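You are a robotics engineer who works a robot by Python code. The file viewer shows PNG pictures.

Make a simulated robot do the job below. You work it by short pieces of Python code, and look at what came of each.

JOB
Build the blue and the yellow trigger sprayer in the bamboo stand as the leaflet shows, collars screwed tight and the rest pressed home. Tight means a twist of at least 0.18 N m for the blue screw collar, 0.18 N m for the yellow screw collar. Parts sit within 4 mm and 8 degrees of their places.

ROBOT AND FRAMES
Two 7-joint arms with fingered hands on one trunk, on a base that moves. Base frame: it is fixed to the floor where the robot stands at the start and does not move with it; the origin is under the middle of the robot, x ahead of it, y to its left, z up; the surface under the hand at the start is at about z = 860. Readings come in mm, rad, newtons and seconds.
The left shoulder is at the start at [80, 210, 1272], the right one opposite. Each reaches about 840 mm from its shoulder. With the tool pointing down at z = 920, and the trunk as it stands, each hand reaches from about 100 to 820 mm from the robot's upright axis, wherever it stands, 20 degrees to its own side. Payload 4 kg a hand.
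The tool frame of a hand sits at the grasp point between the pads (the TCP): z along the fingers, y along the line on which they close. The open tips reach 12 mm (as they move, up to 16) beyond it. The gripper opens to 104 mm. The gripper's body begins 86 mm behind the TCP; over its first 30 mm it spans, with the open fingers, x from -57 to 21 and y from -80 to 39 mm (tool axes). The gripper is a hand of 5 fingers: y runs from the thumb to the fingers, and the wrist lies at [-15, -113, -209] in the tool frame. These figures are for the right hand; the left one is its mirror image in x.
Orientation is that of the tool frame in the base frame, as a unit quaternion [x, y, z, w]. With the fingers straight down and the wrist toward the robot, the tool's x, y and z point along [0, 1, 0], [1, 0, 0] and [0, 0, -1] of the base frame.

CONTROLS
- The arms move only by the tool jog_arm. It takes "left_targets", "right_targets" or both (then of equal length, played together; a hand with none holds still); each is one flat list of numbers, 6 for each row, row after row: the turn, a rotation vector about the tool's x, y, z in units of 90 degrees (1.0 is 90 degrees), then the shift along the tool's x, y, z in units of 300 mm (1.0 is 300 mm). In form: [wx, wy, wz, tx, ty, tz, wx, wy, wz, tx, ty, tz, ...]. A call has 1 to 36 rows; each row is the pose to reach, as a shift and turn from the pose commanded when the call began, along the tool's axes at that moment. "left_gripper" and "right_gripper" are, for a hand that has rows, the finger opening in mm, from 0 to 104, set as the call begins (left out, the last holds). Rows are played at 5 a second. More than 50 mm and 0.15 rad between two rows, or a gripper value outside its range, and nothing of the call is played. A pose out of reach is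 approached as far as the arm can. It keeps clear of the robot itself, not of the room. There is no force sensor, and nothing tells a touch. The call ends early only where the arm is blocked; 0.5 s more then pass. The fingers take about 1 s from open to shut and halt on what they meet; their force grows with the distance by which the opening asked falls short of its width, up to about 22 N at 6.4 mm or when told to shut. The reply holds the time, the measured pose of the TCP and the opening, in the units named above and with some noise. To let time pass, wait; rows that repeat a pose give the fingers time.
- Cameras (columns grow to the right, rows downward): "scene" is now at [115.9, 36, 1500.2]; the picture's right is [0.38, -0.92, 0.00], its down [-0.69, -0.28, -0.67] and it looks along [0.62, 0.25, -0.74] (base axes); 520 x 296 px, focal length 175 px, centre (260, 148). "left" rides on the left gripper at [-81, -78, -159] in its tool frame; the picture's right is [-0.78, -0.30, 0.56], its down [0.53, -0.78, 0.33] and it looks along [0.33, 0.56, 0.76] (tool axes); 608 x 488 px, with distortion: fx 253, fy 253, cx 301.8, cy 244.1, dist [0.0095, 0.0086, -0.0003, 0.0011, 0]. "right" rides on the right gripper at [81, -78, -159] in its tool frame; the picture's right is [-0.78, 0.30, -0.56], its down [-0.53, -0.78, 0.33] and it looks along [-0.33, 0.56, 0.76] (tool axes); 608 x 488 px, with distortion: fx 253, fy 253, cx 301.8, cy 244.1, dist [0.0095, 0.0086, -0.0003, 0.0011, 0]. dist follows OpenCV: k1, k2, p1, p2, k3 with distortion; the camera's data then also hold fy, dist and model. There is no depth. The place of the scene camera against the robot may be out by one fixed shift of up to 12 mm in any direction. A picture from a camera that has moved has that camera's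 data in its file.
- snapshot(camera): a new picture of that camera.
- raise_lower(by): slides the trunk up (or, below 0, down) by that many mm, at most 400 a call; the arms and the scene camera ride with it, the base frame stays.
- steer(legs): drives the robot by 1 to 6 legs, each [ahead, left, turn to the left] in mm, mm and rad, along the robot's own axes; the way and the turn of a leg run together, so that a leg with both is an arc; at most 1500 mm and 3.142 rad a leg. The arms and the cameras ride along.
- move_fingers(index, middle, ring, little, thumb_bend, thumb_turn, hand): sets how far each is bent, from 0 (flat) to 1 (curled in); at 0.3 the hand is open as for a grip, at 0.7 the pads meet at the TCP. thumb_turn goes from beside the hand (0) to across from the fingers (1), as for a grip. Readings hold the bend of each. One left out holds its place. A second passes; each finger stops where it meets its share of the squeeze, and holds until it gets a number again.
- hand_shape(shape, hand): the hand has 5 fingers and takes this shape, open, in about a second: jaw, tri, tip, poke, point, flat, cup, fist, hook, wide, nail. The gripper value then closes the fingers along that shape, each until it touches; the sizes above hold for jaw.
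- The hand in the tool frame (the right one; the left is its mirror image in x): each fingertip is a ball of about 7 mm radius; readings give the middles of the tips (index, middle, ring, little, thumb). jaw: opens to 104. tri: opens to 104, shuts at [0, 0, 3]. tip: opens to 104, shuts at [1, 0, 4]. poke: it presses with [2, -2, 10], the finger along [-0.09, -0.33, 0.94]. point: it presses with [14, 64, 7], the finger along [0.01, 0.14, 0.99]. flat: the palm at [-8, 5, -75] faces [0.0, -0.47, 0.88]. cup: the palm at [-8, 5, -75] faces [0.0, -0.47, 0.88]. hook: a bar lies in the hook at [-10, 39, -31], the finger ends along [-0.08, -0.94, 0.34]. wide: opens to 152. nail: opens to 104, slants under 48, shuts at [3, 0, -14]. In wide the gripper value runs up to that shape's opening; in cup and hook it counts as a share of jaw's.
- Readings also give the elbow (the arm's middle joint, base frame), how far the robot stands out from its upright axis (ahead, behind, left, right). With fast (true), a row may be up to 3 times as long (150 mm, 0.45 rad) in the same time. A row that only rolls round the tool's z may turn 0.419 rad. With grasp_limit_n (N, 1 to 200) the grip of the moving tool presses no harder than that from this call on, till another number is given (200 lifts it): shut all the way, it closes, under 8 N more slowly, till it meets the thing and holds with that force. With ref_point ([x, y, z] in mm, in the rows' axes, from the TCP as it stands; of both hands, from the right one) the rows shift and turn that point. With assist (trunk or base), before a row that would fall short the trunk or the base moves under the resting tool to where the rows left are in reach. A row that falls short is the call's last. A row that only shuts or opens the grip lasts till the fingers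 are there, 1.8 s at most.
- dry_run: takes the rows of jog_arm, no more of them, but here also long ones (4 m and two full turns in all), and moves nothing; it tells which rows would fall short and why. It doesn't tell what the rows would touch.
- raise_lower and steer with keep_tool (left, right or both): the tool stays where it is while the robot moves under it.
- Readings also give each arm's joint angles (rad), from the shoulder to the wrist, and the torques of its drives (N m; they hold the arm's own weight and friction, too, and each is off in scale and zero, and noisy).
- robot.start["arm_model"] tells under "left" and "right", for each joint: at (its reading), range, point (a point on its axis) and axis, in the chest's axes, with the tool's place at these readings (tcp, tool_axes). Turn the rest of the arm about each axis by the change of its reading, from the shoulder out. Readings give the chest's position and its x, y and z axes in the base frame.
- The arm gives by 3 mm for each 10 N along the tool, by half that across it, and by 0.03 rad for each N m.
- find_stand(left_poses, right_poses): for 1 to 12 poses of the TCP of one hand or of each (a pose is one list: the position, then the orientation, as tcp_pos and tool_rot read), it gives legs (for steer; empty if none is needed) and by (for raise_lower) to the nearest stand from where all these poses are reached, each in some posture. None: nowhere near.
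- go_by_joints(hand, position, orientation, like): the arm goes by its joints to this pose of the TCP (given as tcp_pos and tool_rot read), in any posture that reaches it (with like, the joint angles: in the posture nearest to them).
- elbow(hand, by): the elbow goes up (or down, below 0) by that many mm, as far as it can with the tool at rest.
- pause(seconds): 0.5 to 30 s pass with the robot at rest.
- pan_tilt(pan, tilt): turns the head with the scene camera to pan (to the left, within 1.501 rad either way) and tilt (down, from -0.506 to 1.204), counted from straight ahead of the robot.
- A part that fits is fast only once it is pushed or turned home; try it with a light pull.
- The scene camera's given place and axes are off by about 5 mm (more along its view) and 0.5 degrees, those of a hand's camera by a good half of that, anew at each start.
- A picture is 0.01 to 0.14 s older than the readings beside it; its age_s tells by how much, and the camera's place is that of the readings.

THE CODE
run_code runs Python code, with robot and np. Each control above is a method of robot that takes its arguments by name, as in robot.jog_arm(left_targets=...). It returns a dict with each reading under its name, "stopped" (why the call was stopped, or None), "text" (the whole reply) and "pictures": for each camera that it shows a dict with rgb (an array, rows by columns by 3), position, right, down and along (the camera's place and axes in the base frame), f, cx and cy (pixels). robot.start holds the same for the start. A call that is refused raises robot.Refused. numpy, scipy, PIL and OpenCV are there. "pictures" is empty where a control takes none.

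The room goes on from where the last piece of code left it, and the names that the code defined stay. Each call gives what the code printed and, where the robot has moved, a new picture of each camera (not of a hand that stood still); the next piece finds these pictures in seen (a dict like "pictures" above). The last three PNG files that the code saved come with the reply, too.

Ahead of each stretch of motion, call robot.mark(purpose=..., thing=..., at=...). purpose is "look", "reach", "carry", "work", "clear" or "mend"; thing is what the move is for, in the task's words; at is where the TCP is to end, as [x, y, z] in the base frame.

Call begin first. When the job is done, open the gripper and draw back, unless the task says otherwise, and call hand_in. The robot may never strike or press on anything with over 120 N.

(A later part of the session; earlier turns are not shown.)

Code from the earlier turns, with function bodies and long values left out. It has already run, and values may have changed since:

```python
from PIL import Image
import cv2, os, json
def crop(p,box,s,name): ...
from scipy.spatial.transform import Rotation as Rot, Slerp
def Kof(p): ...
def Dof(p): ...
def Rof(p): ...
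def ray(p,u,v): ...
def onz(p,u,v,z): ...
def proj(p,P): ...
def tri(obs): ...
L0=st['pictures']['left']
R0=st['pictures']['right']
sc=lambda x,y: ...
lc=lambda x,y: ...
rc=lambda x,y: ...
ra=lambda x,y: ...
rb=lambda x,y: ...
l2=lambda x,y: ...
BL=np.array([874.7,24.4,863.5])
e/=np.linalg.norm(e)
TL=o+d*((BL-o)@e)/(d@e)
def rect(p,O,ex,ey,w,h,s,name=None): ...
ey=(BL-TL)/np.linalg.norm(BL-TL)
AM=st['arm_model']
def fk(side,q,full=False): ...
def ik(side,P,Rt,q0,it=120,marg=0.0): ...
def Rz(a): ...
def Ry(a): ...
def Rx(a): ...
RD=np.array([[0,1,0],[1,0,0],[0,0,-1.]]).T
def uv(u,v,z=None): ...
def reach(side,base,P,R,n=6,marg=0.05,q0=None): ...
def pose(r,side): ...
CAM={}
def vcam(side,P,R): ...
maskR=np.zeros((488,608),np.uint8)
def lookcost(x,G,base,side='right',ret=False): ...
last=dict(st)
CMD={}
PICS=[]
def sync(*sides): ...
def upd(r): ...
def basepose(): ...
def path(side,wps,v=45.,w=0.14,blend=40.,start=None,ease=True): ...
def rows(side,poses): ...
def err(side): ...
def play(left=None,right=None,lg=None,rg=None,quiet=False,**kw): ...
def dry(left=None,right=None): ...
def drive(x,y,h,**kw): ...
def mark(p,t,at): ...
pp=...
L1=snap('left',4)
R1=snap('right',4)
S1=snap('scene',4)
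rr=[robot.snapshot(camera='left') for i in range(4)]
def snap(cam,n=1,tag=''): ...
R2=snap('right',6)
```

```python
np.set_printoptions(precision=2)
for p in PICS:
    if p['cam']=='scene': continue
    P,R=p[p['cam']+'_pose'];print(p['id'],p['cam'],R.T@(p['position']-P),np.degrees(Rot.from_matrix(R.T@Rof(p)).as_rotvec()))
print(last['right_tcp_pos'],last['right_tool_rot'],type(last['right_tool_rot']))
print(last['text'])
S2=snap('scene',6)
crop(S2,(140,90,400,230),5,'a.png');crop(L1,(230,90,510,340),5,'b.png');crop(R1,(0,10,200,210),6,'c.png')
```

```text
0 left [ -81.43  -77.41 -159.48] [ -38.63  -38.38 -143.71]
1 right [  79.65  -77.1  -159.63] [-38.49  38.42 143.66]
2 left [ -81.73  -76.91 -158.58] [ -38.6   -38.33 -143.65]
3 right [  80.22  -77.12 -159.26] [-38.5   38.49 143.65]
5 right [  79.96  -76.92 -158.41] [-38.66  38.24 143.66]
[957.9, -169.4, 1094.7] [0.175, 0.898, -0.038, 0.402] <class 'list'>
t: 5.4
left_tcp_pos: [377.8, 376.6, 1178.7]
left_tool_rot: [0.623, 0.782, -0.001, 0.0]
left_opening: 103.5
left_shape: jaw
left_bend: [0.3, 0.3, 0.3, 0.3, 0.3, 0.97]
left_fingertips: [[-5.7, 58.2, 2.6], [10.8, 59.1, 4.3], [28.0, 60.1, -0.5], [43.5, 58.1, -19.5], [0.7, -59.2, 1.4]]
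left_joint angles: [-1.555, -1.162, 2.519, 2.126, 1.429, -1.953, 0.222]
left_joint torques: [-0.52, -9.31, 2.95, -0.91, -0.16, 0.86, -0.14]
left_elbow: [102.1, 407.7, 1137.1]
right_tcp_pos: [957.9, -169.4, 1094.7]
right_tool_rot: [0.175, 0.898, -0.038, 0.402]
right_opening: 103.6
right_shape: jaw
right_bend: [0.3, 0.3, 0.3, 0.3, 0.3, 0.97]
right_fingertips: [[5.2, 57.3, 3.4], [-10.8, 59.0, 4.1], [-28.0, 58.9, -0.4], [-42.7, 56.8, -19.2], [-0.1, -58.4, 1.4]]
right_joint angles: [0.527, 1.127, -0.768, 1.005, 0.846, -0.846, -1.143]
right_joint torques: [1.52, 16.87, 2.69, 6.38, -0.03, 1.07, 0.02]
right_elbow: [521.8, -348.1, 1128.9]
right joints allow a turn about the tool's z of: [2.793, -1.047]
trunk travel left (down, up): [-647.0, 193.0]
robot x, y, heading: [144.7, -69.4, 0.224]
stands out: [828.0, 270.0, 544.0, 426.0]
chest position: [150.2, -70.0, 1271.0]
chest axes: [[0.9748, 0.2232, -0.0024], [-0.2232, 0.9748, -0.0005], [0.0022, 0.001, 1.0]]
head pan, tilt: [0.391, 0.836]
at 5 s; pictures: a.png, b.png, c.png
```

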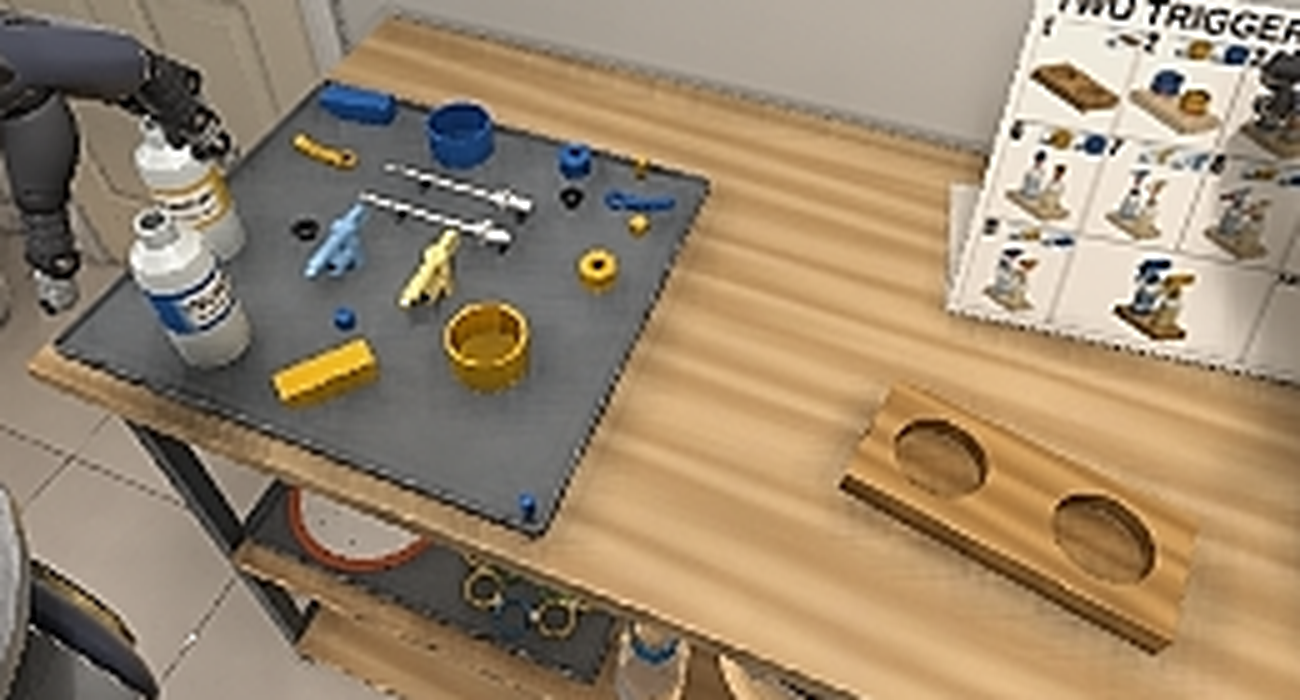

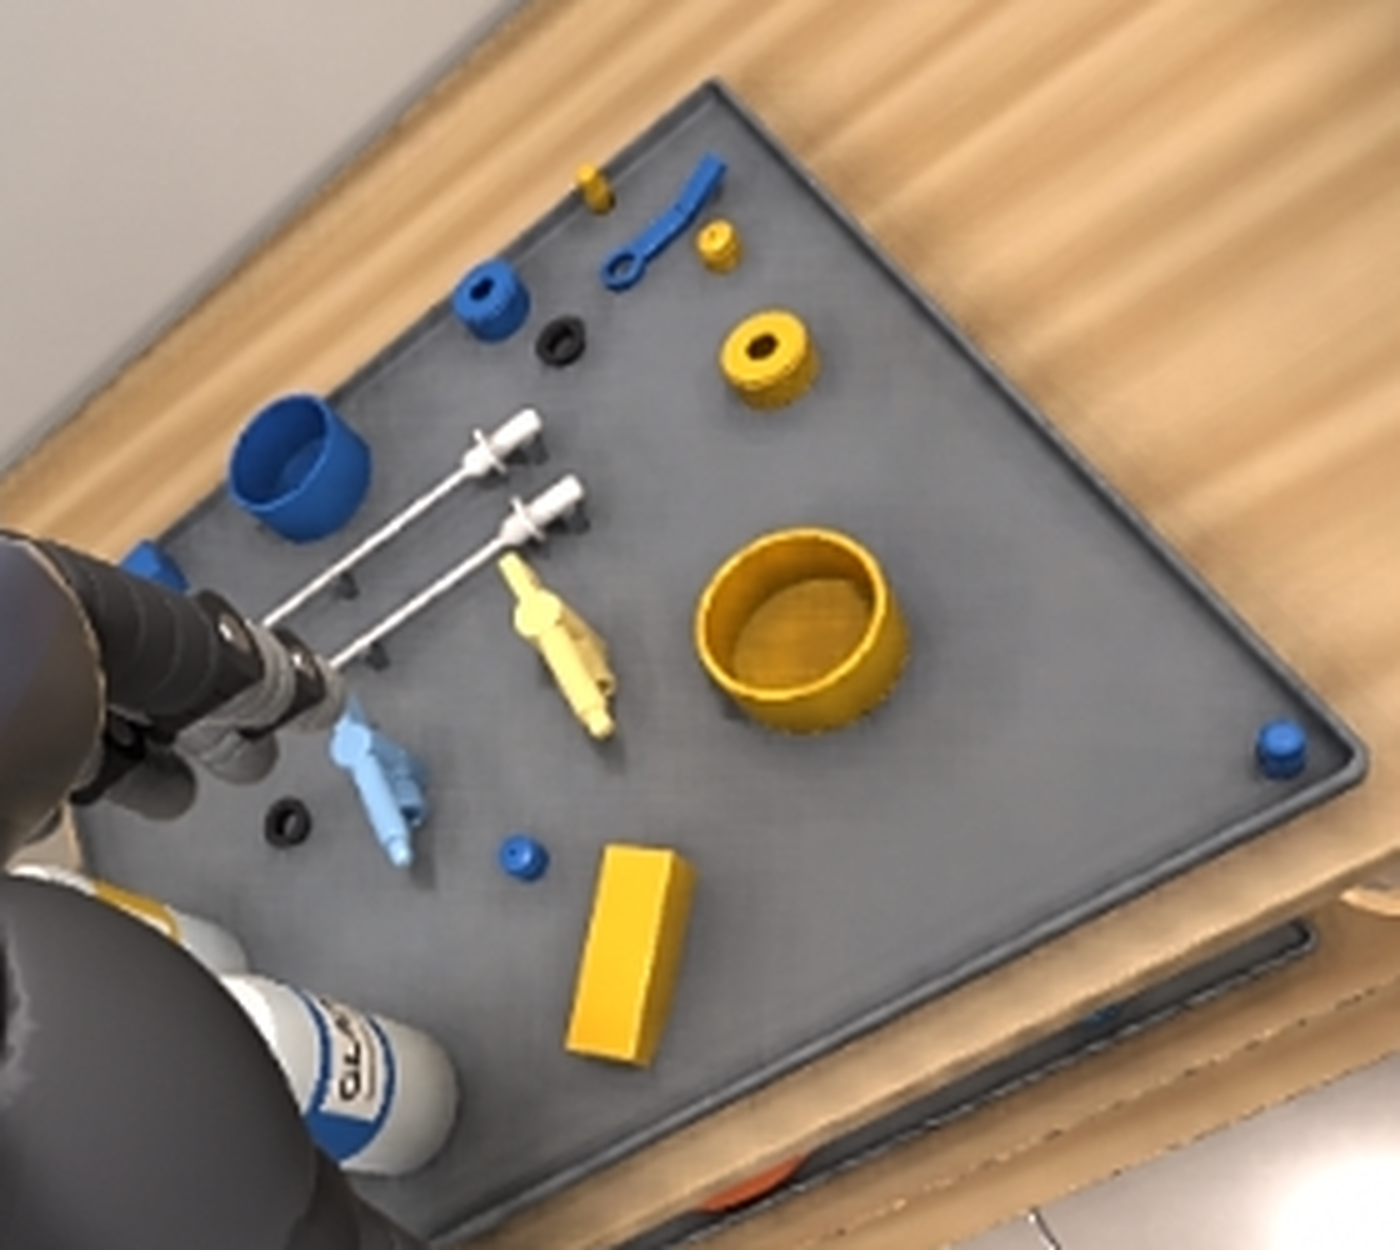

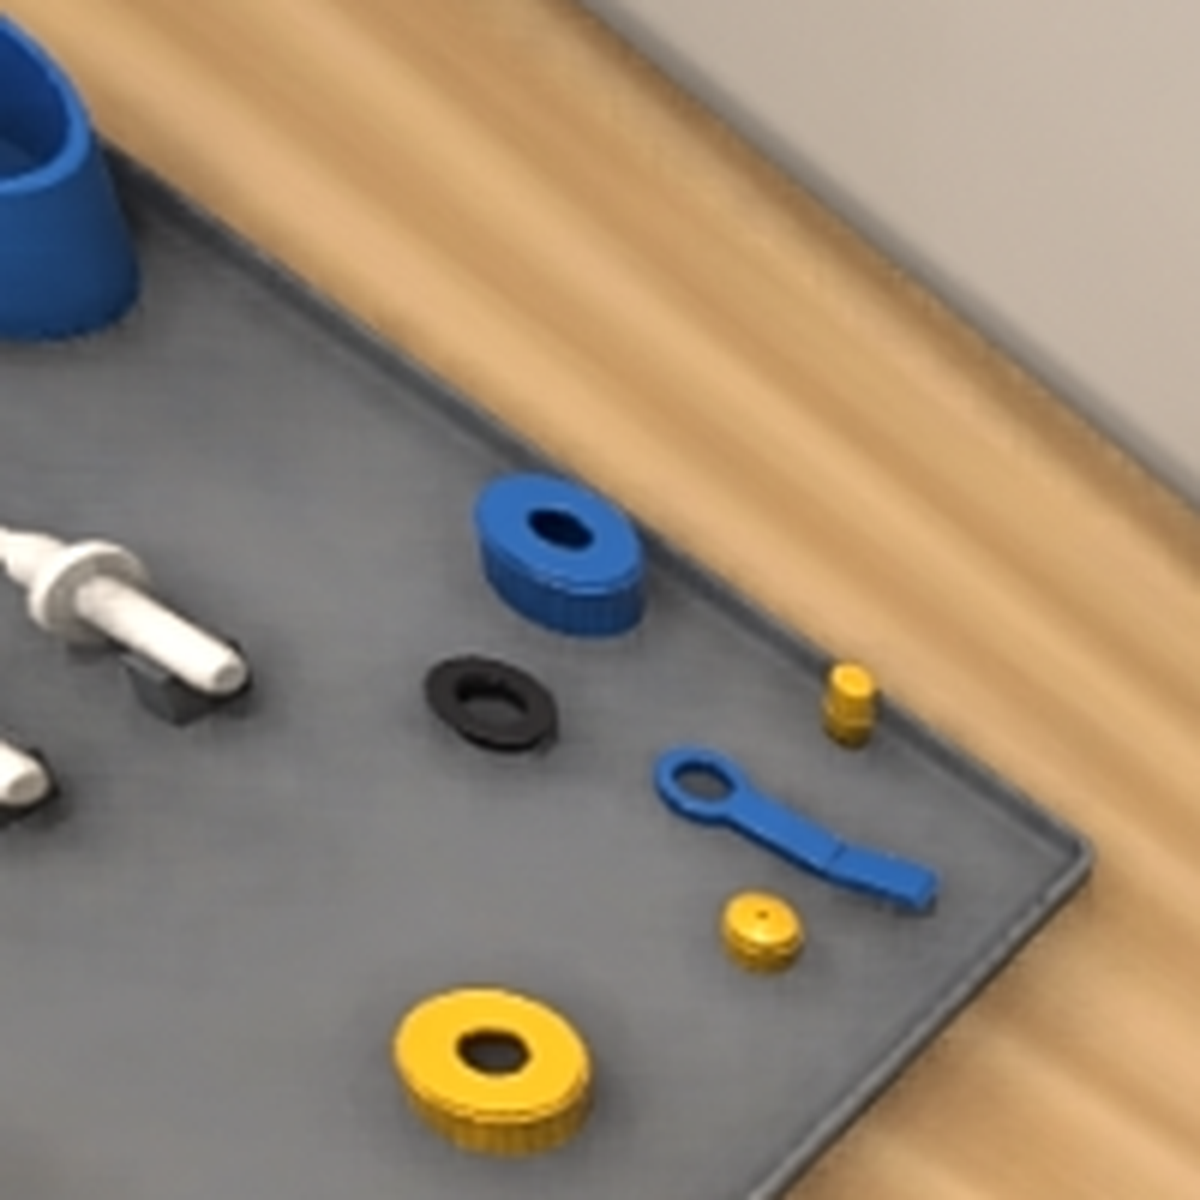

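```python
np.set_printoptions(precision=1)
l1=lambda x,y:(230+x/5-.5,90+y/5-.5); r1=lambda x,y:(x/6-.5,10+y/6-.5); s2=lambda x,y:(140+x/5-.5,90+y/5-.5)
pts={}
for n,o in [('ycollar',[(R0,*ra(302,516)),(L0,*lc(620,292)),(L1,*l1(762,346)),(R1,*r1(493,1051))]),
 ('bcollar',[(R0,*ra(219,160)),(L0,*lc(366,298)),(L1,*l1(481,290)),(R1,*r1(560,527))]),
 ('gask1',[(R0,*ra(213,287)),(L0,*lc(444,326)),(L1,*l1(560,340)),(R1,*r1(491,699))]),
 ('ynoz',[(R0,*ra(436,426)),(L0,*lc(562,212)),(L1,*l1(713,234)),(R1,*r1(762,914))]),
 ('ypist',[(R0,*ra(446,262)),(L0,*lc(440,184)),(L1,*l1(587,175)),(R1,*r1(851,679))]),
 ('bring',[(R0,*ra(366,341)),(L0,*lc(486,257)),(L1,*l1(622,268)),(R1,*r1(702,779))]),
 ('btip',[(R0,*ra(533,401)),(L0,*lc(549,153)),(L1,*l1(717,158)),(R1,*r1(931,882))]),
 ('trayFR',[(R0,*ra(627,380)),(L0,*lc(535,95)),(L1,*l1(714,80)),(R1,*r1(1090,850))]),
 ('tube2top',[(L0,*lc(431,393)),(L1,*l1(533,417)),(R1,*r1(228,675))]),
 ('tube1top',[(L0,*lc(477,442)),(L1,*l1(575,484)),(R1,*r1(30,784))]),
 ('bpist',[(R0,*ra(18,1165)),(L0,*lc(1120,497)),(L1,*l1(1283,738))]),
 ]:
    X,rs=tri(o);pts[n]=X;print(n,X,rs)
for n,s in [('ycollar',(598,264)),('bcollar',(575,153)),('gask1',(571,197)),('trayFR',(709,181)),('bpist',(527,498))]:
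    print(n,proj(S2,pts[n])[0]-np.array(s2(*s)))
for n,a,z in [('ycup',(795,614),905),('bcup',(283,452),905),('gask2',(288,820),875),('bnoz',(520,855),884),('yhead',(537,610),925),('yheadnose',(603,730),920),('bhead',(350,742),925),('bnose',(402,857),920),('yshroud',(622,953),890),('bbottle',(400,1100),866)]:
    pts[n]=onz(L1,*l1(*a),z);print(n,pts[n],proj(S2,pts[n])[0]*5-np.array([700,450])+2.5)
for n,a,z in [('bshroud',(358,97),890),('yring',(348,158),870),('ytip',(296,141),878),('ybottle',(212,238),866),('bbottle',(215,338),866),('tube1end',(360,196),885),('tube2end',(385,166),885),('trayNL',(55,348),874),('trayFL',(332,82),874)]:
    print(n,onz(S2,*s2(*a),z))
```

```text
ycollar [713.8 318.4 888. ] [1.2, 0.6, 1.2, 0.7]
bcollar [835.5 434.3 887.4] [1.0, 1.4, 1.8, 0.6]
gask1 [788.4 404.5 876.3] [0.9, 1.3, 1.6, 0.6]
ynoz [790.9 321.7 883.7] [1.2, 1.5, 1.7, 0.9]
ypist [863.7 366.8 891.3] [1.2, 1.2, 1.5, 0.7]
bring [815.4 367.5 871.8] [0.9, 1.2, 1.3, 0.9]
btip [837.3 310.2 880.8] [0.8, 0.7, 0.6, 0.7]
trayFR [891.4 299.1 874.8] [2.0, 0.6, 1.5, 0.6]
tube2top [743.2 424.2 885.3] [0.9, 1.4, 0.7]
tube1top [695.2 413.3 884.8] [0.4, 0.5, 0.6]
bpist [478.4 218.9 891.5] [0.6, 1.3, 1.5]
ycollar [0.4 3.1]
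bcollar [0.6 2.8]
gask1 [0.7 2.5]
trayFR [0.5 3. ]
bpist [0.1 4. ]
ycup [575.3 338.9 905. ] [487.6 352.6]
bcup [787.  556.2 905. ] [460.9 136.2]
gask2 [594.5 597.1 875. ] [307.5 242.4]
bnoz [530.3 475.6 884. ] [342.9 330.4]
yhead [611.9 430.1 925. ] [434.6 267.2]
yheadnose [551.4 416.4 920. ] [399.6 319.1]
bhead [589.4 526.3 925. ] [341.9 238.4]
bnose [530.9 511.7 920. ] [306.2 286.4]
yshroud [474.5 439.3 890. ] [322.9 386. ]
bbottle [449.2 559.8 866. ] [216.8 357.8]
bshroud [786.4 718.2 890. ]
yring [715.7 667.2 870. ]
ytip [697.  728.7 878. ]
ybottle [547.  691.3 866. ]
bbottle [463.2 580.2 866. ]
tube1end [668.2 595.  885. ]
tube2end [718.3 608.2 885. ]
trayNL [369.  682.1 874. ]
trayFL [803.9 786.  874. ]
at 5 s; pictures: none, as the robot has not moved
```

```python
def align(a,b):
    a=a/np.linalg.norm(a);b=b/np.linalg.norm(b);c=np.cross(a,b);s=np.linalg.norm(c)
    return Rot.from_rotvec(c/max(s,1e-12)*np.arctan2(s,a@b)).as_matrix()
def lookpose(side,C,T,px,roll,Rref=RD):
    c,Rc=CAM[side];dt=Rc@np.array([(px[0]-301.8)/253,(px[1]-244.1)/253,1]);d=np.array(T,float)-C;d/=np.linalg.norm(d)
    R=Rot.from_rotvec(d*np.radians(roll)).as_matrix()@align(Rref@dt,d)@Rref
    return np.array(C,float)-R@c,R
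WR={'left':np.array([15,-113,-209.]),'right':np.array([-15,-113,-209.])}
def qmarg(side,q):
    rg=np.array(AM[side]['range']);return float(np.minimum(q-rg[:,0],rg[:,1]-q).min())
bB=(*uv(130,-55),-17,1272)
for roll in range(-90,91,30):
    P,R=lookpose('right',np.array([560,-380,1150.]),(697,-90,1000),(140,200),roll)
    q=reach('right',bB,P,R,q0=last['right_joint angles'])
    print(roll,P,'z',R[:,2],'y',R[:,1],'wrist',P+R@WR['right'],q)
for n,P in [('bboot',(787,556,900)),('yboot',(575,339,900)),('h1',(696,-28,900)),('h2',(699,-153,900)),('h1',(696,-28,1100)),('h2',(699,-153,1100)),('bbot',(452,565,1020)),('ybot',(540,675,1020))]:
    print(n,[y for y in range(-180,180,15) if reach('left',bB,P,Rz(y)@RD,n=1) is not None])
```

```text
-90 [ 715.2 -263.1 1149.4] z [ 0.7  0.5 -0.6] y [-0.1  0.8  0.5] wrist [ 599.8 -459.1 1219.5] [ 0.5  1.  -0.6  1.1  1.9 -1.3 -1.9]
-60 [ 727.  -294.4 1099.6] z [ 0.5  0.5 -0.7] y [0.3 0.7 0.6] wrist [ 602.1 -479.1 1183.1] [ 0.4  1.  -0.6  1.   1.7 -1.3 -1.4]
-30 [ 710.3 -314.4 1045.7] z [ 0.3  0.5 -0.8] y [0.7 0.5 0.6] wrist [ 585.  -489.8 1146.7] [ 0.5  0.9 -0.5  1.   1.6 -1.3 -1. ]
0 [ 669.4 -317.7 1002. ] z [ 0.1  0.7 -0.8] y [0.9 0.2 0.3] wrist [ 552.9 -488.4 1120.1] [ 0.5  0.7 -0.5  1.1  1.3 -1.3 -0.4]
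30 [ 615.4 -303.4  980.2] z [-0.1  0.8 -0.6] y [ 1.  -0.  -0.1] wrist [ 514.6 -475.2 1110.6] [ 0.6  0.6 -0.5  1.3  1.2 -1.5  0.1]
60 [ 562.8 -275.4  986.2] z [-0.1  0.9 -0.4] y [ 0.8 -0.2 -0.6] wrist [ 480.3 -453.9 1120.5] [ 0.5  0.5 -0.4  1.5  1.  -1.7  0.7]
90 [ 525.6 -241.2 1018.4] z [ 0.   1.  -0.2] y [ 0.5 -0.2 -0.9] wrist [ 459.1 -430.  1147.3] [ 0.6  0.4 -0.4  1.7  1.1 -1.9  1.3]
bboot [0, 15, 30, 45, 60, 75, 90]
yboot [-180, -165, -150, -135, -120, -105, -90, -75, -60, -45, -30, -15, 0, 15, 30, 45, 60, 75, 90, 105, 120, 135, 150, 165]
h1 [-180, -165, -150, -135, -120, -105, -90, -75, -60, -45, -30, -15, 0, 15, 30, 45, 60, 75, 90, 105, 120, 135, 150, 165]
h2 [-135, -120, -105, -90, -75, -60, -45, -30, -15, 0, 15, 30, 45, 60, 75]
h1 [-165, -150, -135, -120, -105, -90, -75, -60, -45, -30, -15, 0, 15, 30, 45, 60, 75, 90, 105, 120, 135]
h2 [-150, -135, -120, -105, -90, -75, -60, -45, -30, -15, 0, 15, 30, 45, 60, 75, 90]
bbot [-180, -150, -120, -105, -90, -75, -60, -30, -15, 0, 15, 30, 45, 60, 75, 90, 105, 120, 135, 150, 165]
ybot [-15, 0, 15, 30, 45, 60, 75, 90, 105, 120, 135, 150]
at 5 s; pictures: none, as the robot has not moved
```

```python
def ride(P,R,bfrom,bto):
    Rr=Rz(bto[2]-bfrom[2]);o0=np.array([bfrom[0],bfrom[1],bfrom[3]]);o1=np.array([bto[0],bto[1],bto[3]])
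    return o1+Rr@(np.array(P,float)-o0),Rr@R
Ppark,Rpark=lookpose('right',np.array([555,-395,1160.]),(697,-90,1000),(140,200),15)
Pp,Rp=ride(Ppark,Rpark,bB,basepose());print(Ppark,Pp)
pp=path('right',[((850,-140,1085),Slerp([0,1],Rot.from_matrix([CMD['right'][1],Rp]))(0.4).as_matrix()),(Pp,Rp)])
r=dry(right=pp)
if 'every row' in r['text']:
    mark('clear','leaflet',Ppark)
    play(right=pp)
    R3=snap('right',4)
    mark('reach','blue boot',(787,556,900))
    drive(bB[0],bB[1],bB[2])
    L2=snap('left',4);R4=snap('right',4)
    r=upd(robot.hand_shape(shape='tri',hand='left'));print(r['text'])
    pp=path('left',[((770,545,985),Rz(35)@RD)])
    dry(left=pp)
```

```text
[ 636.8 -328.   997. ] [727.5 -84.9 996. ]
every row is in reach
right fingertips at the last pose, as now bent (base frame): [[771.0, -48.0, 1002.0], [779.0, -56.0, 989.0], [787.0, -68.0, 980.0], [799.0, -89.0, 982.0], [677.0, -117.0, 991.0]]
right at [727.1 -85.8 997.9] err [-0.4 -0.9  1.9] [ 0.2 -0.1  0.2] open 103.6
base [ 142.4  -23.9  -16.4 1270.9]
t: 11.7
left_tcp_pos: [562.1, 249.6, 1177.9]
left_tool_rot: [0.803, 0.597, -0.003, -0.001]
left_opening: 102.2
left_shape: tri
left_bend: [0.31, 0.3, 0.93, 0.93, 0.3, 0.97]
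left_fingertips: [[-7.8, 57.1, 3.0], [9.7, 58.5, 3.7], [25.1, -7.1, -51.5], [36.6, -9.4, -56.6], [0.7, -59.2, 1.4]]
left_joint angles: [-1.557, -1.162, 2.517, 2.126, 1.428, -1.953, 0.222]
left_joint torques: [-0.58, -9.75, 2.95, -1.01, -0.19, 0.87, -0.14]
left_elbow: [341.2, 415.3, 1138.3]
right_tcp_pos: [637.7, -327.2, 997.1]
right_tool_rot: [0.612, 0.686, 0.287, -0.271]
right_opening: 103.6
right_shape: jaw
right_bend: [0.3, 0.3, 0.3, 0.3, 0.3, 0.97]
right_fingertips: [[5.2, 57.3, 3.4], [-10.8, 59.0, 4.1], [-28.0, 58.9, -0.4], [-42.7, 56.8, -19.2], [-0.1, -58.4, 1.4]]
right_joint angles: [0.604, 0.695, -0.524, 1.216, 1.29, -1.408, -0.162]
right_joint torques: [0.5, 13.18, 1.61, 7.41, 0.73, 0.55, -0.13]
right_elbow: [261.8, -394.8, 1030.1]
trunk travel left (down, up): [-646.0, 194.0]
robot x, y, heading: [142.4, -23.9, -0.287]
stands out: [647.0, 270.0, 544.0, 396.0]
chest position: [145.0, -25.8, 1270.9]
chest axes: [[0.9577, -0.2878, -0.002], [0.2878, 0.9577, -0.0006], [0.0021, 0.0, 1.0]]
head pan, tilt: [0.391, 0.836]
every row is in reach
left fingertips at the last pose, as now bent (base frame): [[822.0, 571.0, 984.0], [813.0, 586.0, 983.0], [750.0, 561.0, 1039.0], [741.0, 570.0, 1044.0], [721.0, 511.0, 985.0]]
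at 12 s; pictures: scene, right, left
```

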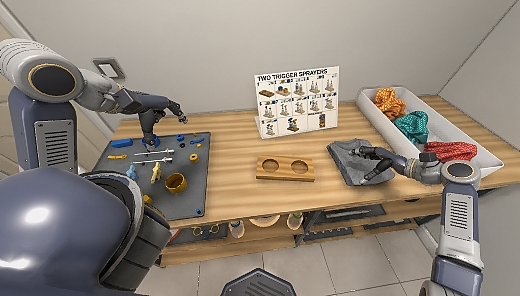

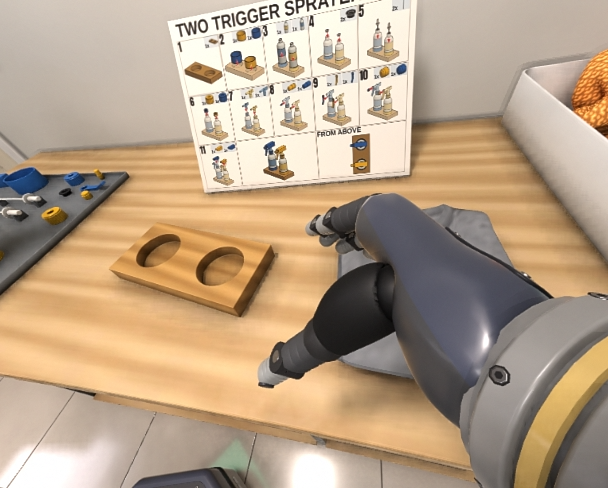

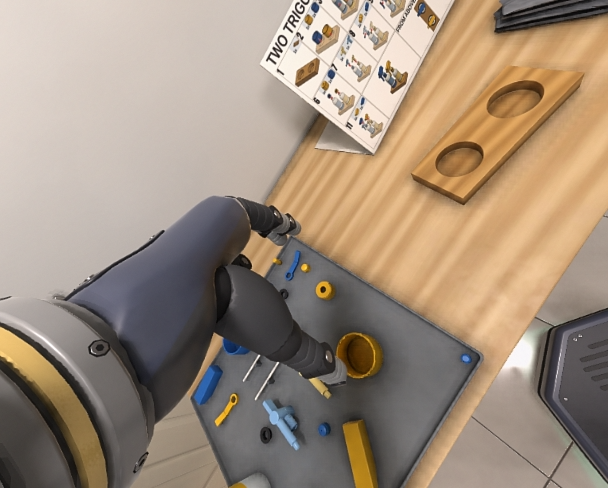

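```python
pp=path('left',[((720,480,1060),Rz(25)@RD),((782,553,975),Rz(38)@RD)])
r=dry(left=pp)
if 'every row' in r['text']:
    play(left=pp,lg=96)
    L3=snap('left',4)
    print(last['left_joint angles'],last['left_fingertips'],last['chest position'])
    crop(L3,(250,150,608,488),3,'a.png')
```

```text
every row is in reach
left fingertips at the last pose, as now bent (base frame): [[832.0, 582.0, 974.0], [823.0, 596.0, 973.0], [761.0, 568.0, 1029.0], [752.0, 576.0, 1034.0], [735.0, 516.0, 975.0]]
left at [781.9 552.3 975. ] err [-0.1 -0.7  0. ] [-0.3 -0.  -0.1] open 96.7
[-1.812, -1.159, 2.187, 0.815, 0.674, -1.058, 0.305] [[-7.9, 55.1, 3.8], [9.3, 55.4, 3.5], [24.4, -7.5, -56.2], [35.8, -8.1, -62.2], [0.4, -55.7, 3.3]] [145.8, -25.8, 1270.9]
at 15 s; pictures: scene, left, a.png
```

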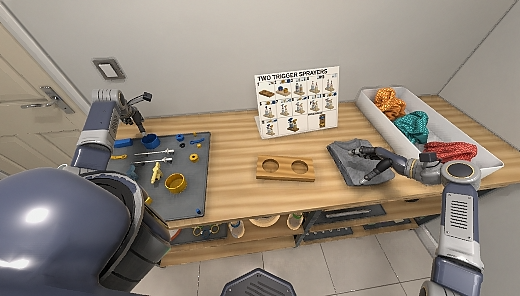

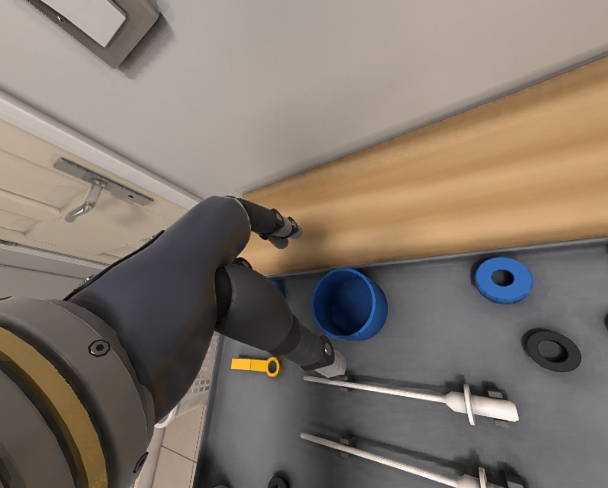

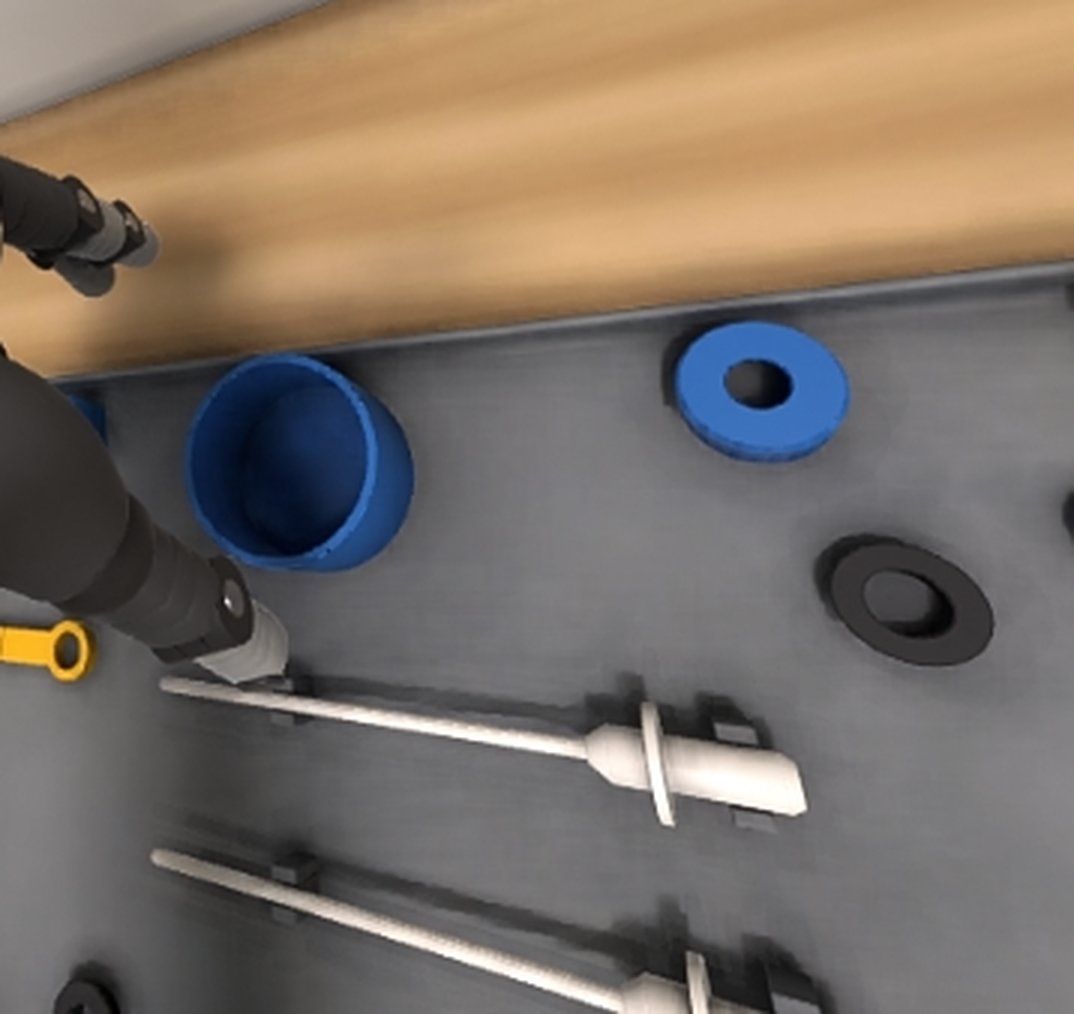

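```python
from scipy.optimize import least_squares
from scipy.ndimage import map_coordinates, gaussian_filter1d
HE={'left':np.zeros(6),'right':np.zeros(6),'scene':np.zeros(6)}   # rot(deg), shift(mm) in camera axes
def Rraw(p):
    if '_R' not in p:
        U,_,V=np.linalg.svd(np.array([p['right'],p['down'],p['along']],float).T);p['_R']=U@V
    return p['_R']
def camof(p,he=None):
    d=(he or HE).get(p.get('cam'),np.zeros(6));R=Rraw(p)
    return np.array(p['position'],float)+R@d[3:],R@Rot.from_rotvec(np.radians(d[:3])).as_matrix()
def proj(p,P,he=None):
    o,R=camof(p,he);c=(np.atleast_2d(np.array(P,float))-o)@R;x=c[:,0]/c[:,2];y=c[:,1]/c[:,2]
    k1,k2,p1,p2,k3=Dof(p);r2=x*x+y*y;f=1+k1*r2+k2*r2*r2
    xd=x*f+2*p1*x*y+p2*(r2+2*x*x);yd=y*f+p1*(r2+2*y*y)+2*p2*x*y
    return np.c_[p['f']*xd+p['cx'],p.get('fy',p['f'])*yd+p['cy']]
def ray(p,u,v):
    o,R=camof(p);x=cv2.undistortPoints(np.array([[[u,v]]],float),Kof(p),Dof(p))[0,0]
    d=R@np.array([x[0],x[1],1]);return o,d/np.linalg.norm(d)
def fimg(p):
    if '_f' not in p: p['_f']=p['rgb'].astype(np.float32)
    return p['_f']
def edges(p,U,N,search,feat=None,sign=0):
    s=np.arange(-search-1.5,search+1.51,.25);X=(U[:,None,:]+s[None,:,None]*N[:,None,:]).astype(np.float32)
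    A=cv2.remap(fimg(p),X[...,0],X[...,1],cv2.INTER_CUBIC,borderMode=cv2.BORDER_REPLICATE)
    if feat is not None: A=feat(A)[...,None]
    g=gaussian_filter1d(A,1.6,axis=1,order=1)*4
    g=np.linalg.norm(g,axis=2) if sign==0 else np.maximum(0,sign*g.sum(2))
    gw=g*np.where(abs(s)<=search,1-.3*(s/search)**2,0);i=np.clip(gw.argmax(1),1,len(s)-2);k=np.arange(len(U))
    a,b,c=g[k,i-1],g[k,i],g[k,i+1];ok=(b>=a)&(b>=c)
    off=s[i]+.25*np.clip((a-c)/(2*(a-2*b+c)-1e-9),-1,1)
    H,W=p['rgb'].shape[:2];ok&=(U[:,0]>2)&(U[:,0]<W-3)&(U[:,1]>2)&(U[:,1]<H-3)
    return off,b*ok
def basis(n):
    n=np.array(n,float);n/=np.linalg.norm(n);a=np.cross([0,1,0] if abs(n[1])<.9 else [0,0,1],n);a/=np.linalg.norm(a);return a,np.cross(n,a),n
def circ(c,r,n=(0,0,1),a0=0,a1=360,k=48):
    a,b,_=basis(n);t=np.radians(np.linspace(a0,a1,k));return np.array(c,float)+r*(np.outer(np.cos(t),a)+np.outer(np.sin(t),b))
def seg(A,B,k=16,t0=0.,t1=1.): return np.array(A,float)+np.outer(np.linspace(t0,t1,k),np.array(B,float)-np.array(A,float))
def measure(p,P,search,feat=None,sign=0,thr=6,mask=None,he=None):
    U=proj(p,P,he);T=np.gradient(U,axis=0);T/=np.linalg.norm(T,axis=1)[:,None]+1e-9;N=np.c_[T[:,1],-T[:,0]]
    off,g=edges(p,U,N,search,feat,sign);ok=g>thr
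    if mask is not None: ok&=mask(U)
    return U+off[:,None]*N,N,ok
def show(p,curves=(),box=None,s=None,name='a.png',pts=(),pad=25,gam=1.):
    Us=[proj(p,c) for c in curves]
    if box is None:
        A=np.vstack(Us);box=(int(A[:,0].min()-pad),int(A[:,1].min()-pad),int(A[:,0].max()+pad),int(A[:,1].max()+pad))
    if s is None: s=max(1,min(14,int(1000/max(box[2]-box[0],box[3]-box[1]))))
    src=p['rgb'] if gam==1 else (255*(p['rgb']/255.)**gam).astype(np.uint8)
    im=Image.fromarray(src).crop(box);im=np.array(im.resize((im.width*s,im.height*s),Image.BICUBIC))
    f=lambda U:((np.atleast_2d(U)-np.array(box[:2])+.5)*s-.5)
    for U in Us:
        if len(U)==1: cv2.drawMarker(im,tuple(int(round(a)) for a in f(U)[0]),(255,0,0),cv2.MARKER_CROSS,14,1)
        else: cv2.polylines(im,[(f(U)*16).round().astype(np.int32)],False,(255,0,0),1,cv2.LINE_AA,4)
    for U in pts:
        for q in f(U): cv2.circle(im,(int(round(q[0])),int(round(q[1]))),1,(0,255,0),-1)
    if name: Image.fromarray(im).save(name);print(name,'box',box,'scale',s)
    return im
def tile(ims,name,cols=None):
    cols=cols or len(ims);h=max(i.shape[0] for i in ims);w=max(i.shape[1] for i in ims);rws=-(-len(ims)//cols)
    o=np.zeros((h*rws,w*cols,3),np.uint8)
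    for k,i in enumerate(ims): o[k//cols*h:k//cols*h+i.shape[0],k%cols*w:k%cols*w+i.shape[1]]=i
    Image.fromarray(o).save(name)
def standcurves(x):
    cx,cy,z,a,r,hl,hw,hs=x;R=Rz(a);c=np.array([cx,cy,z]);K=[c+R@np.array([sx*hw,sy*hl,0]) for sx,sy in [(1,1),(-1,1),(-1,-1),(1,-1)]]
    return [circ(c+R@[0,hs,0],r),circ(c+R@[0,-hs,0],r)]+[seg(K[i],K[(i+1)%4],24,.05,.95) for i in range(4)]
xs=np.array([696,-90,887,1.3,37,120,55,62.])
tile([show(p,standcurves(xs),s=3,name=None,pad=8) for p in (R0,R1,R3,R4,L2,L0)],'a.png',3)
for p in PICS:
    if p['cam']=='scene': continue
    P,R=p[p['cam']+'_pose'];print(p['id'],p['cam'],R.T@(p['position']-P))
```

```text
0 left [ -81.4  -77.4 -159.5]
1 right [  79.6  -77.1 -159.6]
2 left [ -81.7  -76.9 -158.6]
3 right [  80.2  -77.1 -159.3]
5 right [  80.   -76.9 -158.4]
7 right [  81.9  -77.6 -160.6]
8 left [ -81.7  -76.9 -159.8]
9 right [  82.5  -76.7 -157. ]
10 left [ -82.3  -76.7 -160.4]
at 15 s; pictures: none, as the robot has not moved
```

View /workdir/runs/start0/a.png

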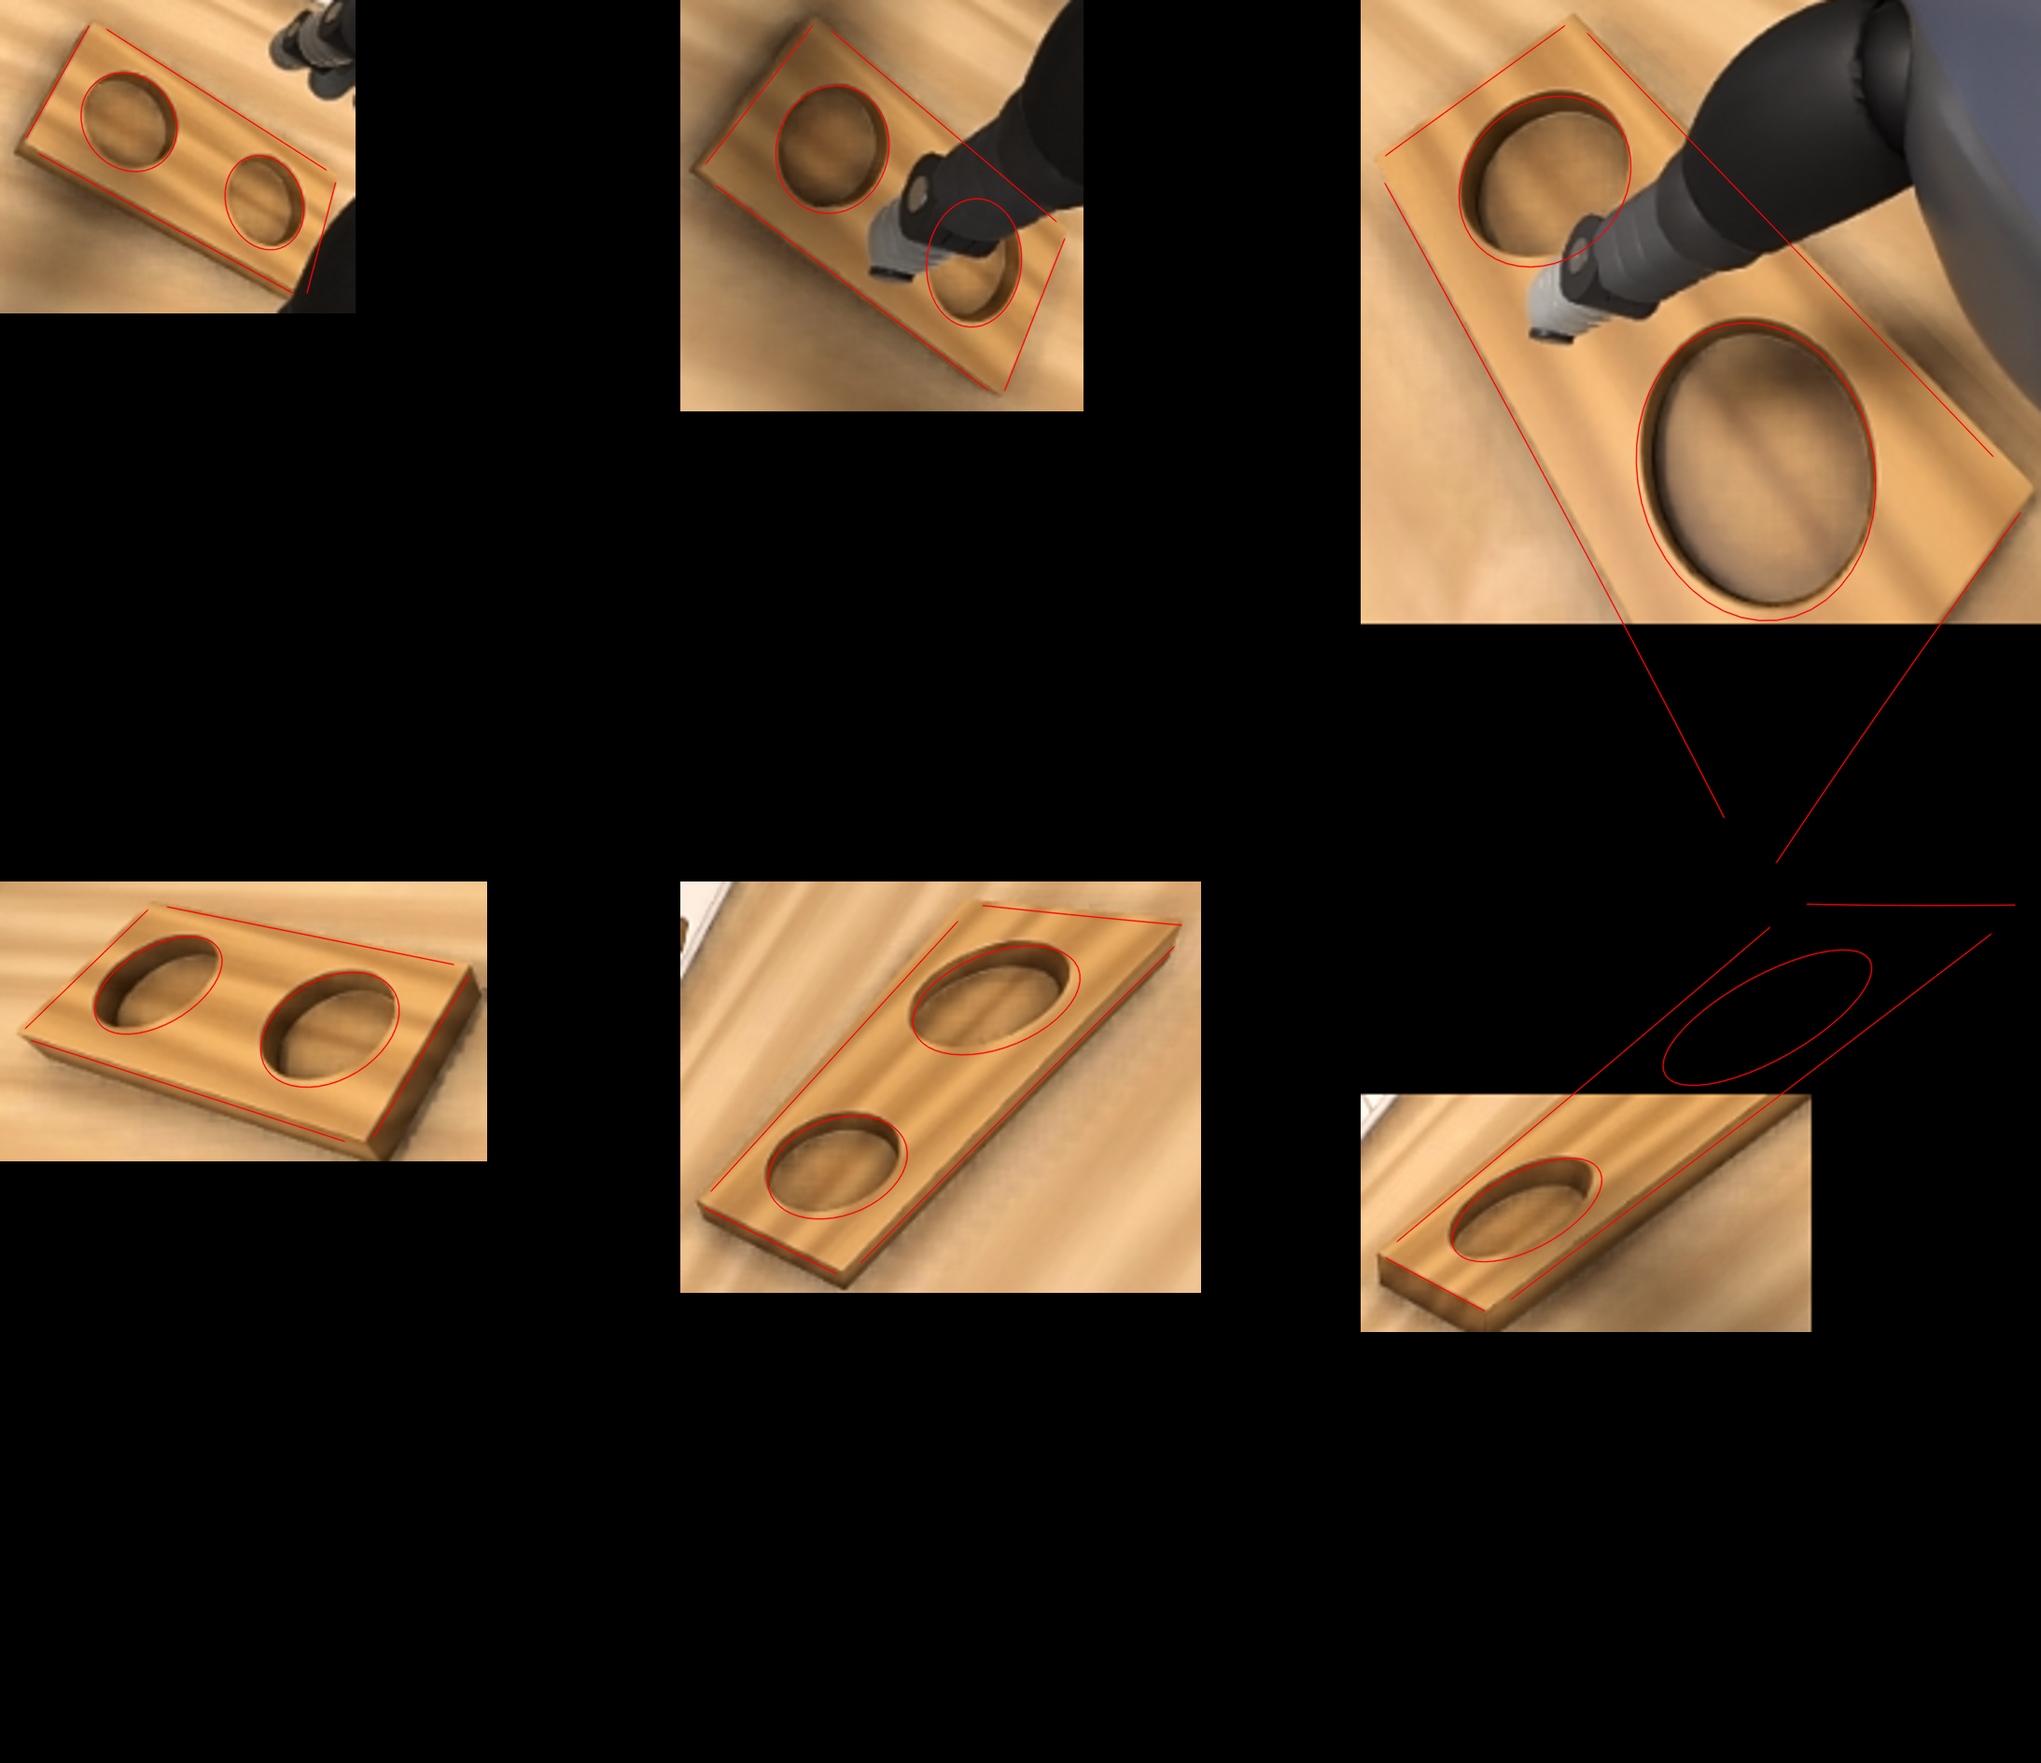

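```python
maskL=np.zeros((488,608),np.uint8)
cv2.fillPoly(maskL,[np.array([(304,228),(275,207),(235,193),(198,197),(128,245),(56,295),(0,292),(0,488),(140,488),(155,425),(200,380),(222,338),(275,365),(335,392),(350,385),(350,355),(305,325),(283,285),(250,258),(290,250)])],1)
HM={'left':cv2.dilate(maskL,np.ones((9,9))),'right':cv2.dilate(maskR,np.ones((9,9)))}
def free(p):
    if p['cam']=='scene': return None
    M=HM[p['cam']];return lambda U:M[np.clip(U[:,1],0,487).astype(int),np.clip(U[:,0],0,607).astype(int)]==0
# leaflet correspondences
LT=np.array([1005.3,70.4,1129.]);le=np.array([1127.5,-317.1,1129])-LT;le/=np.linalg.norm(le);ly=BL-LT;ly-=le*(ly@le);ly/=np.linalg.norm(ly)
def gray(im): return cv2.cvtColor(im,cv2.COLOR_RGB2GRAY).astype(np.float32)
def hp(im,s1,s2): g=np.log(gray(im)+20);return cv2.GaussianBlur(g,(0,0),s1)-cv2.GaussianBlur(g,(0,0),s2)
O_=LT-le*20-ly*20
def leafobs(ps,ref):
    I={p['id']:hp(rect(p,O_,le,ly,450,340,2),3,14) for p in ps};out=[]
    for a in [45,128,208,288,368]:
        for b in [15,75,160,248]:
            if b==248 and a in(128,208): a_=165 if a==128 else None
            elif b==248 and a==288: a_=325
            elif b==248 and a==368: a_=None
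            else: a_=a
            if a_ is None: continue
            h=(18 if b==15 else 36)*2;w=72;x=(a_+20)*2;y=(b+20)*2;T=I[ref['id']][y-h:y+h,x-w:x+w];ob=[]
            for p in ps:
                cs=np.array([LT+le*(a_+i*30)+ly*(b+j*h/2.4) for i in(-1,0,1) for j in(-1,0,1)]);U=proj(p,cs)
                if ((cs-camof(p)[0])@camof(p)[1][:,2]).min()<50 or not(free(p)(U).all() and (U>1).all() and (U[:,0]<606).all() and (U[:,1]<486).all()): continue
                m=cv2.matchTemplate(I[p['id']][y-h-24:y+h+24,x-w-24:x+w+24],T,cv2.TM_CCOEFF_NORMED);j,i=np.unravel_index(m.argmax(),m.shape)
                if m.max()<.75 or not(0<i<48 and 0<j<48): continue
                dx=i-24+.5*(m[j,i-1]-m[j,i+1])/(m[j,i-1]-2*m[j,i]+m[j,i+1]);dy=j-24+.5*(m[j-1,i]-m[j+1,i])/(m[j-1,i]-2*m[j,i]+m[j+1,i])
                ob.append((p,proj(p,LT+le*(a_+dx/2)+ly*(b+dy/2))[0]))
            if len(ob)>=3: out.append((LT+le*a_+ly*b,ob))
    return out
LO=leafobs([R0,R1,R2,R3,R4,L2],R4)
for X,ob in LO: print([o[0]['id'] for o in ob],tri([(p,*u) for p,u in ob]))
```

```text
[1, 3, 5, 9, 8] (array([1017.8,   31.4, 1116.7]), [1.4, 0.3, 1.7, 1.8, 1.7])
[1, 5, 7, 9, 8] (array([ 989.4,   20.9, 1063.3]), [1.1, 1.9, 1.3, 1.6, 1.5])
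[1, 5, 7, 9, 8] (array([948.7,   5.9, 988.7]), [0.9, 2.0, 1.3, 1.7, 1.6])
[1, 5, 9, 8] (array([906.8,  -9.5, 912.9]), [0.7, 1.5, 1.8, 2.1])
[1, 7, 9, 8] (array([1017.2,  -58.5, 1062.8]), [1.3, 0.7, 1.8, 1.7])
[1, 5, 7, 9, 8] (array([974.8, -72.6, 988.3]), [1.1, 2.3, 1.4, 1.8, 2.2])
[5, 9, 8] (array([ 944.3, -121.7,  911.8]), [2.1, 2.0, 3.0])
[1, 5, 9, 8] (array([1000.3, -148.4,  987.8]), [1.5, 1.9, 1.7, 3.0])
at 15 s; pictures: none, as the robot has not moved
```

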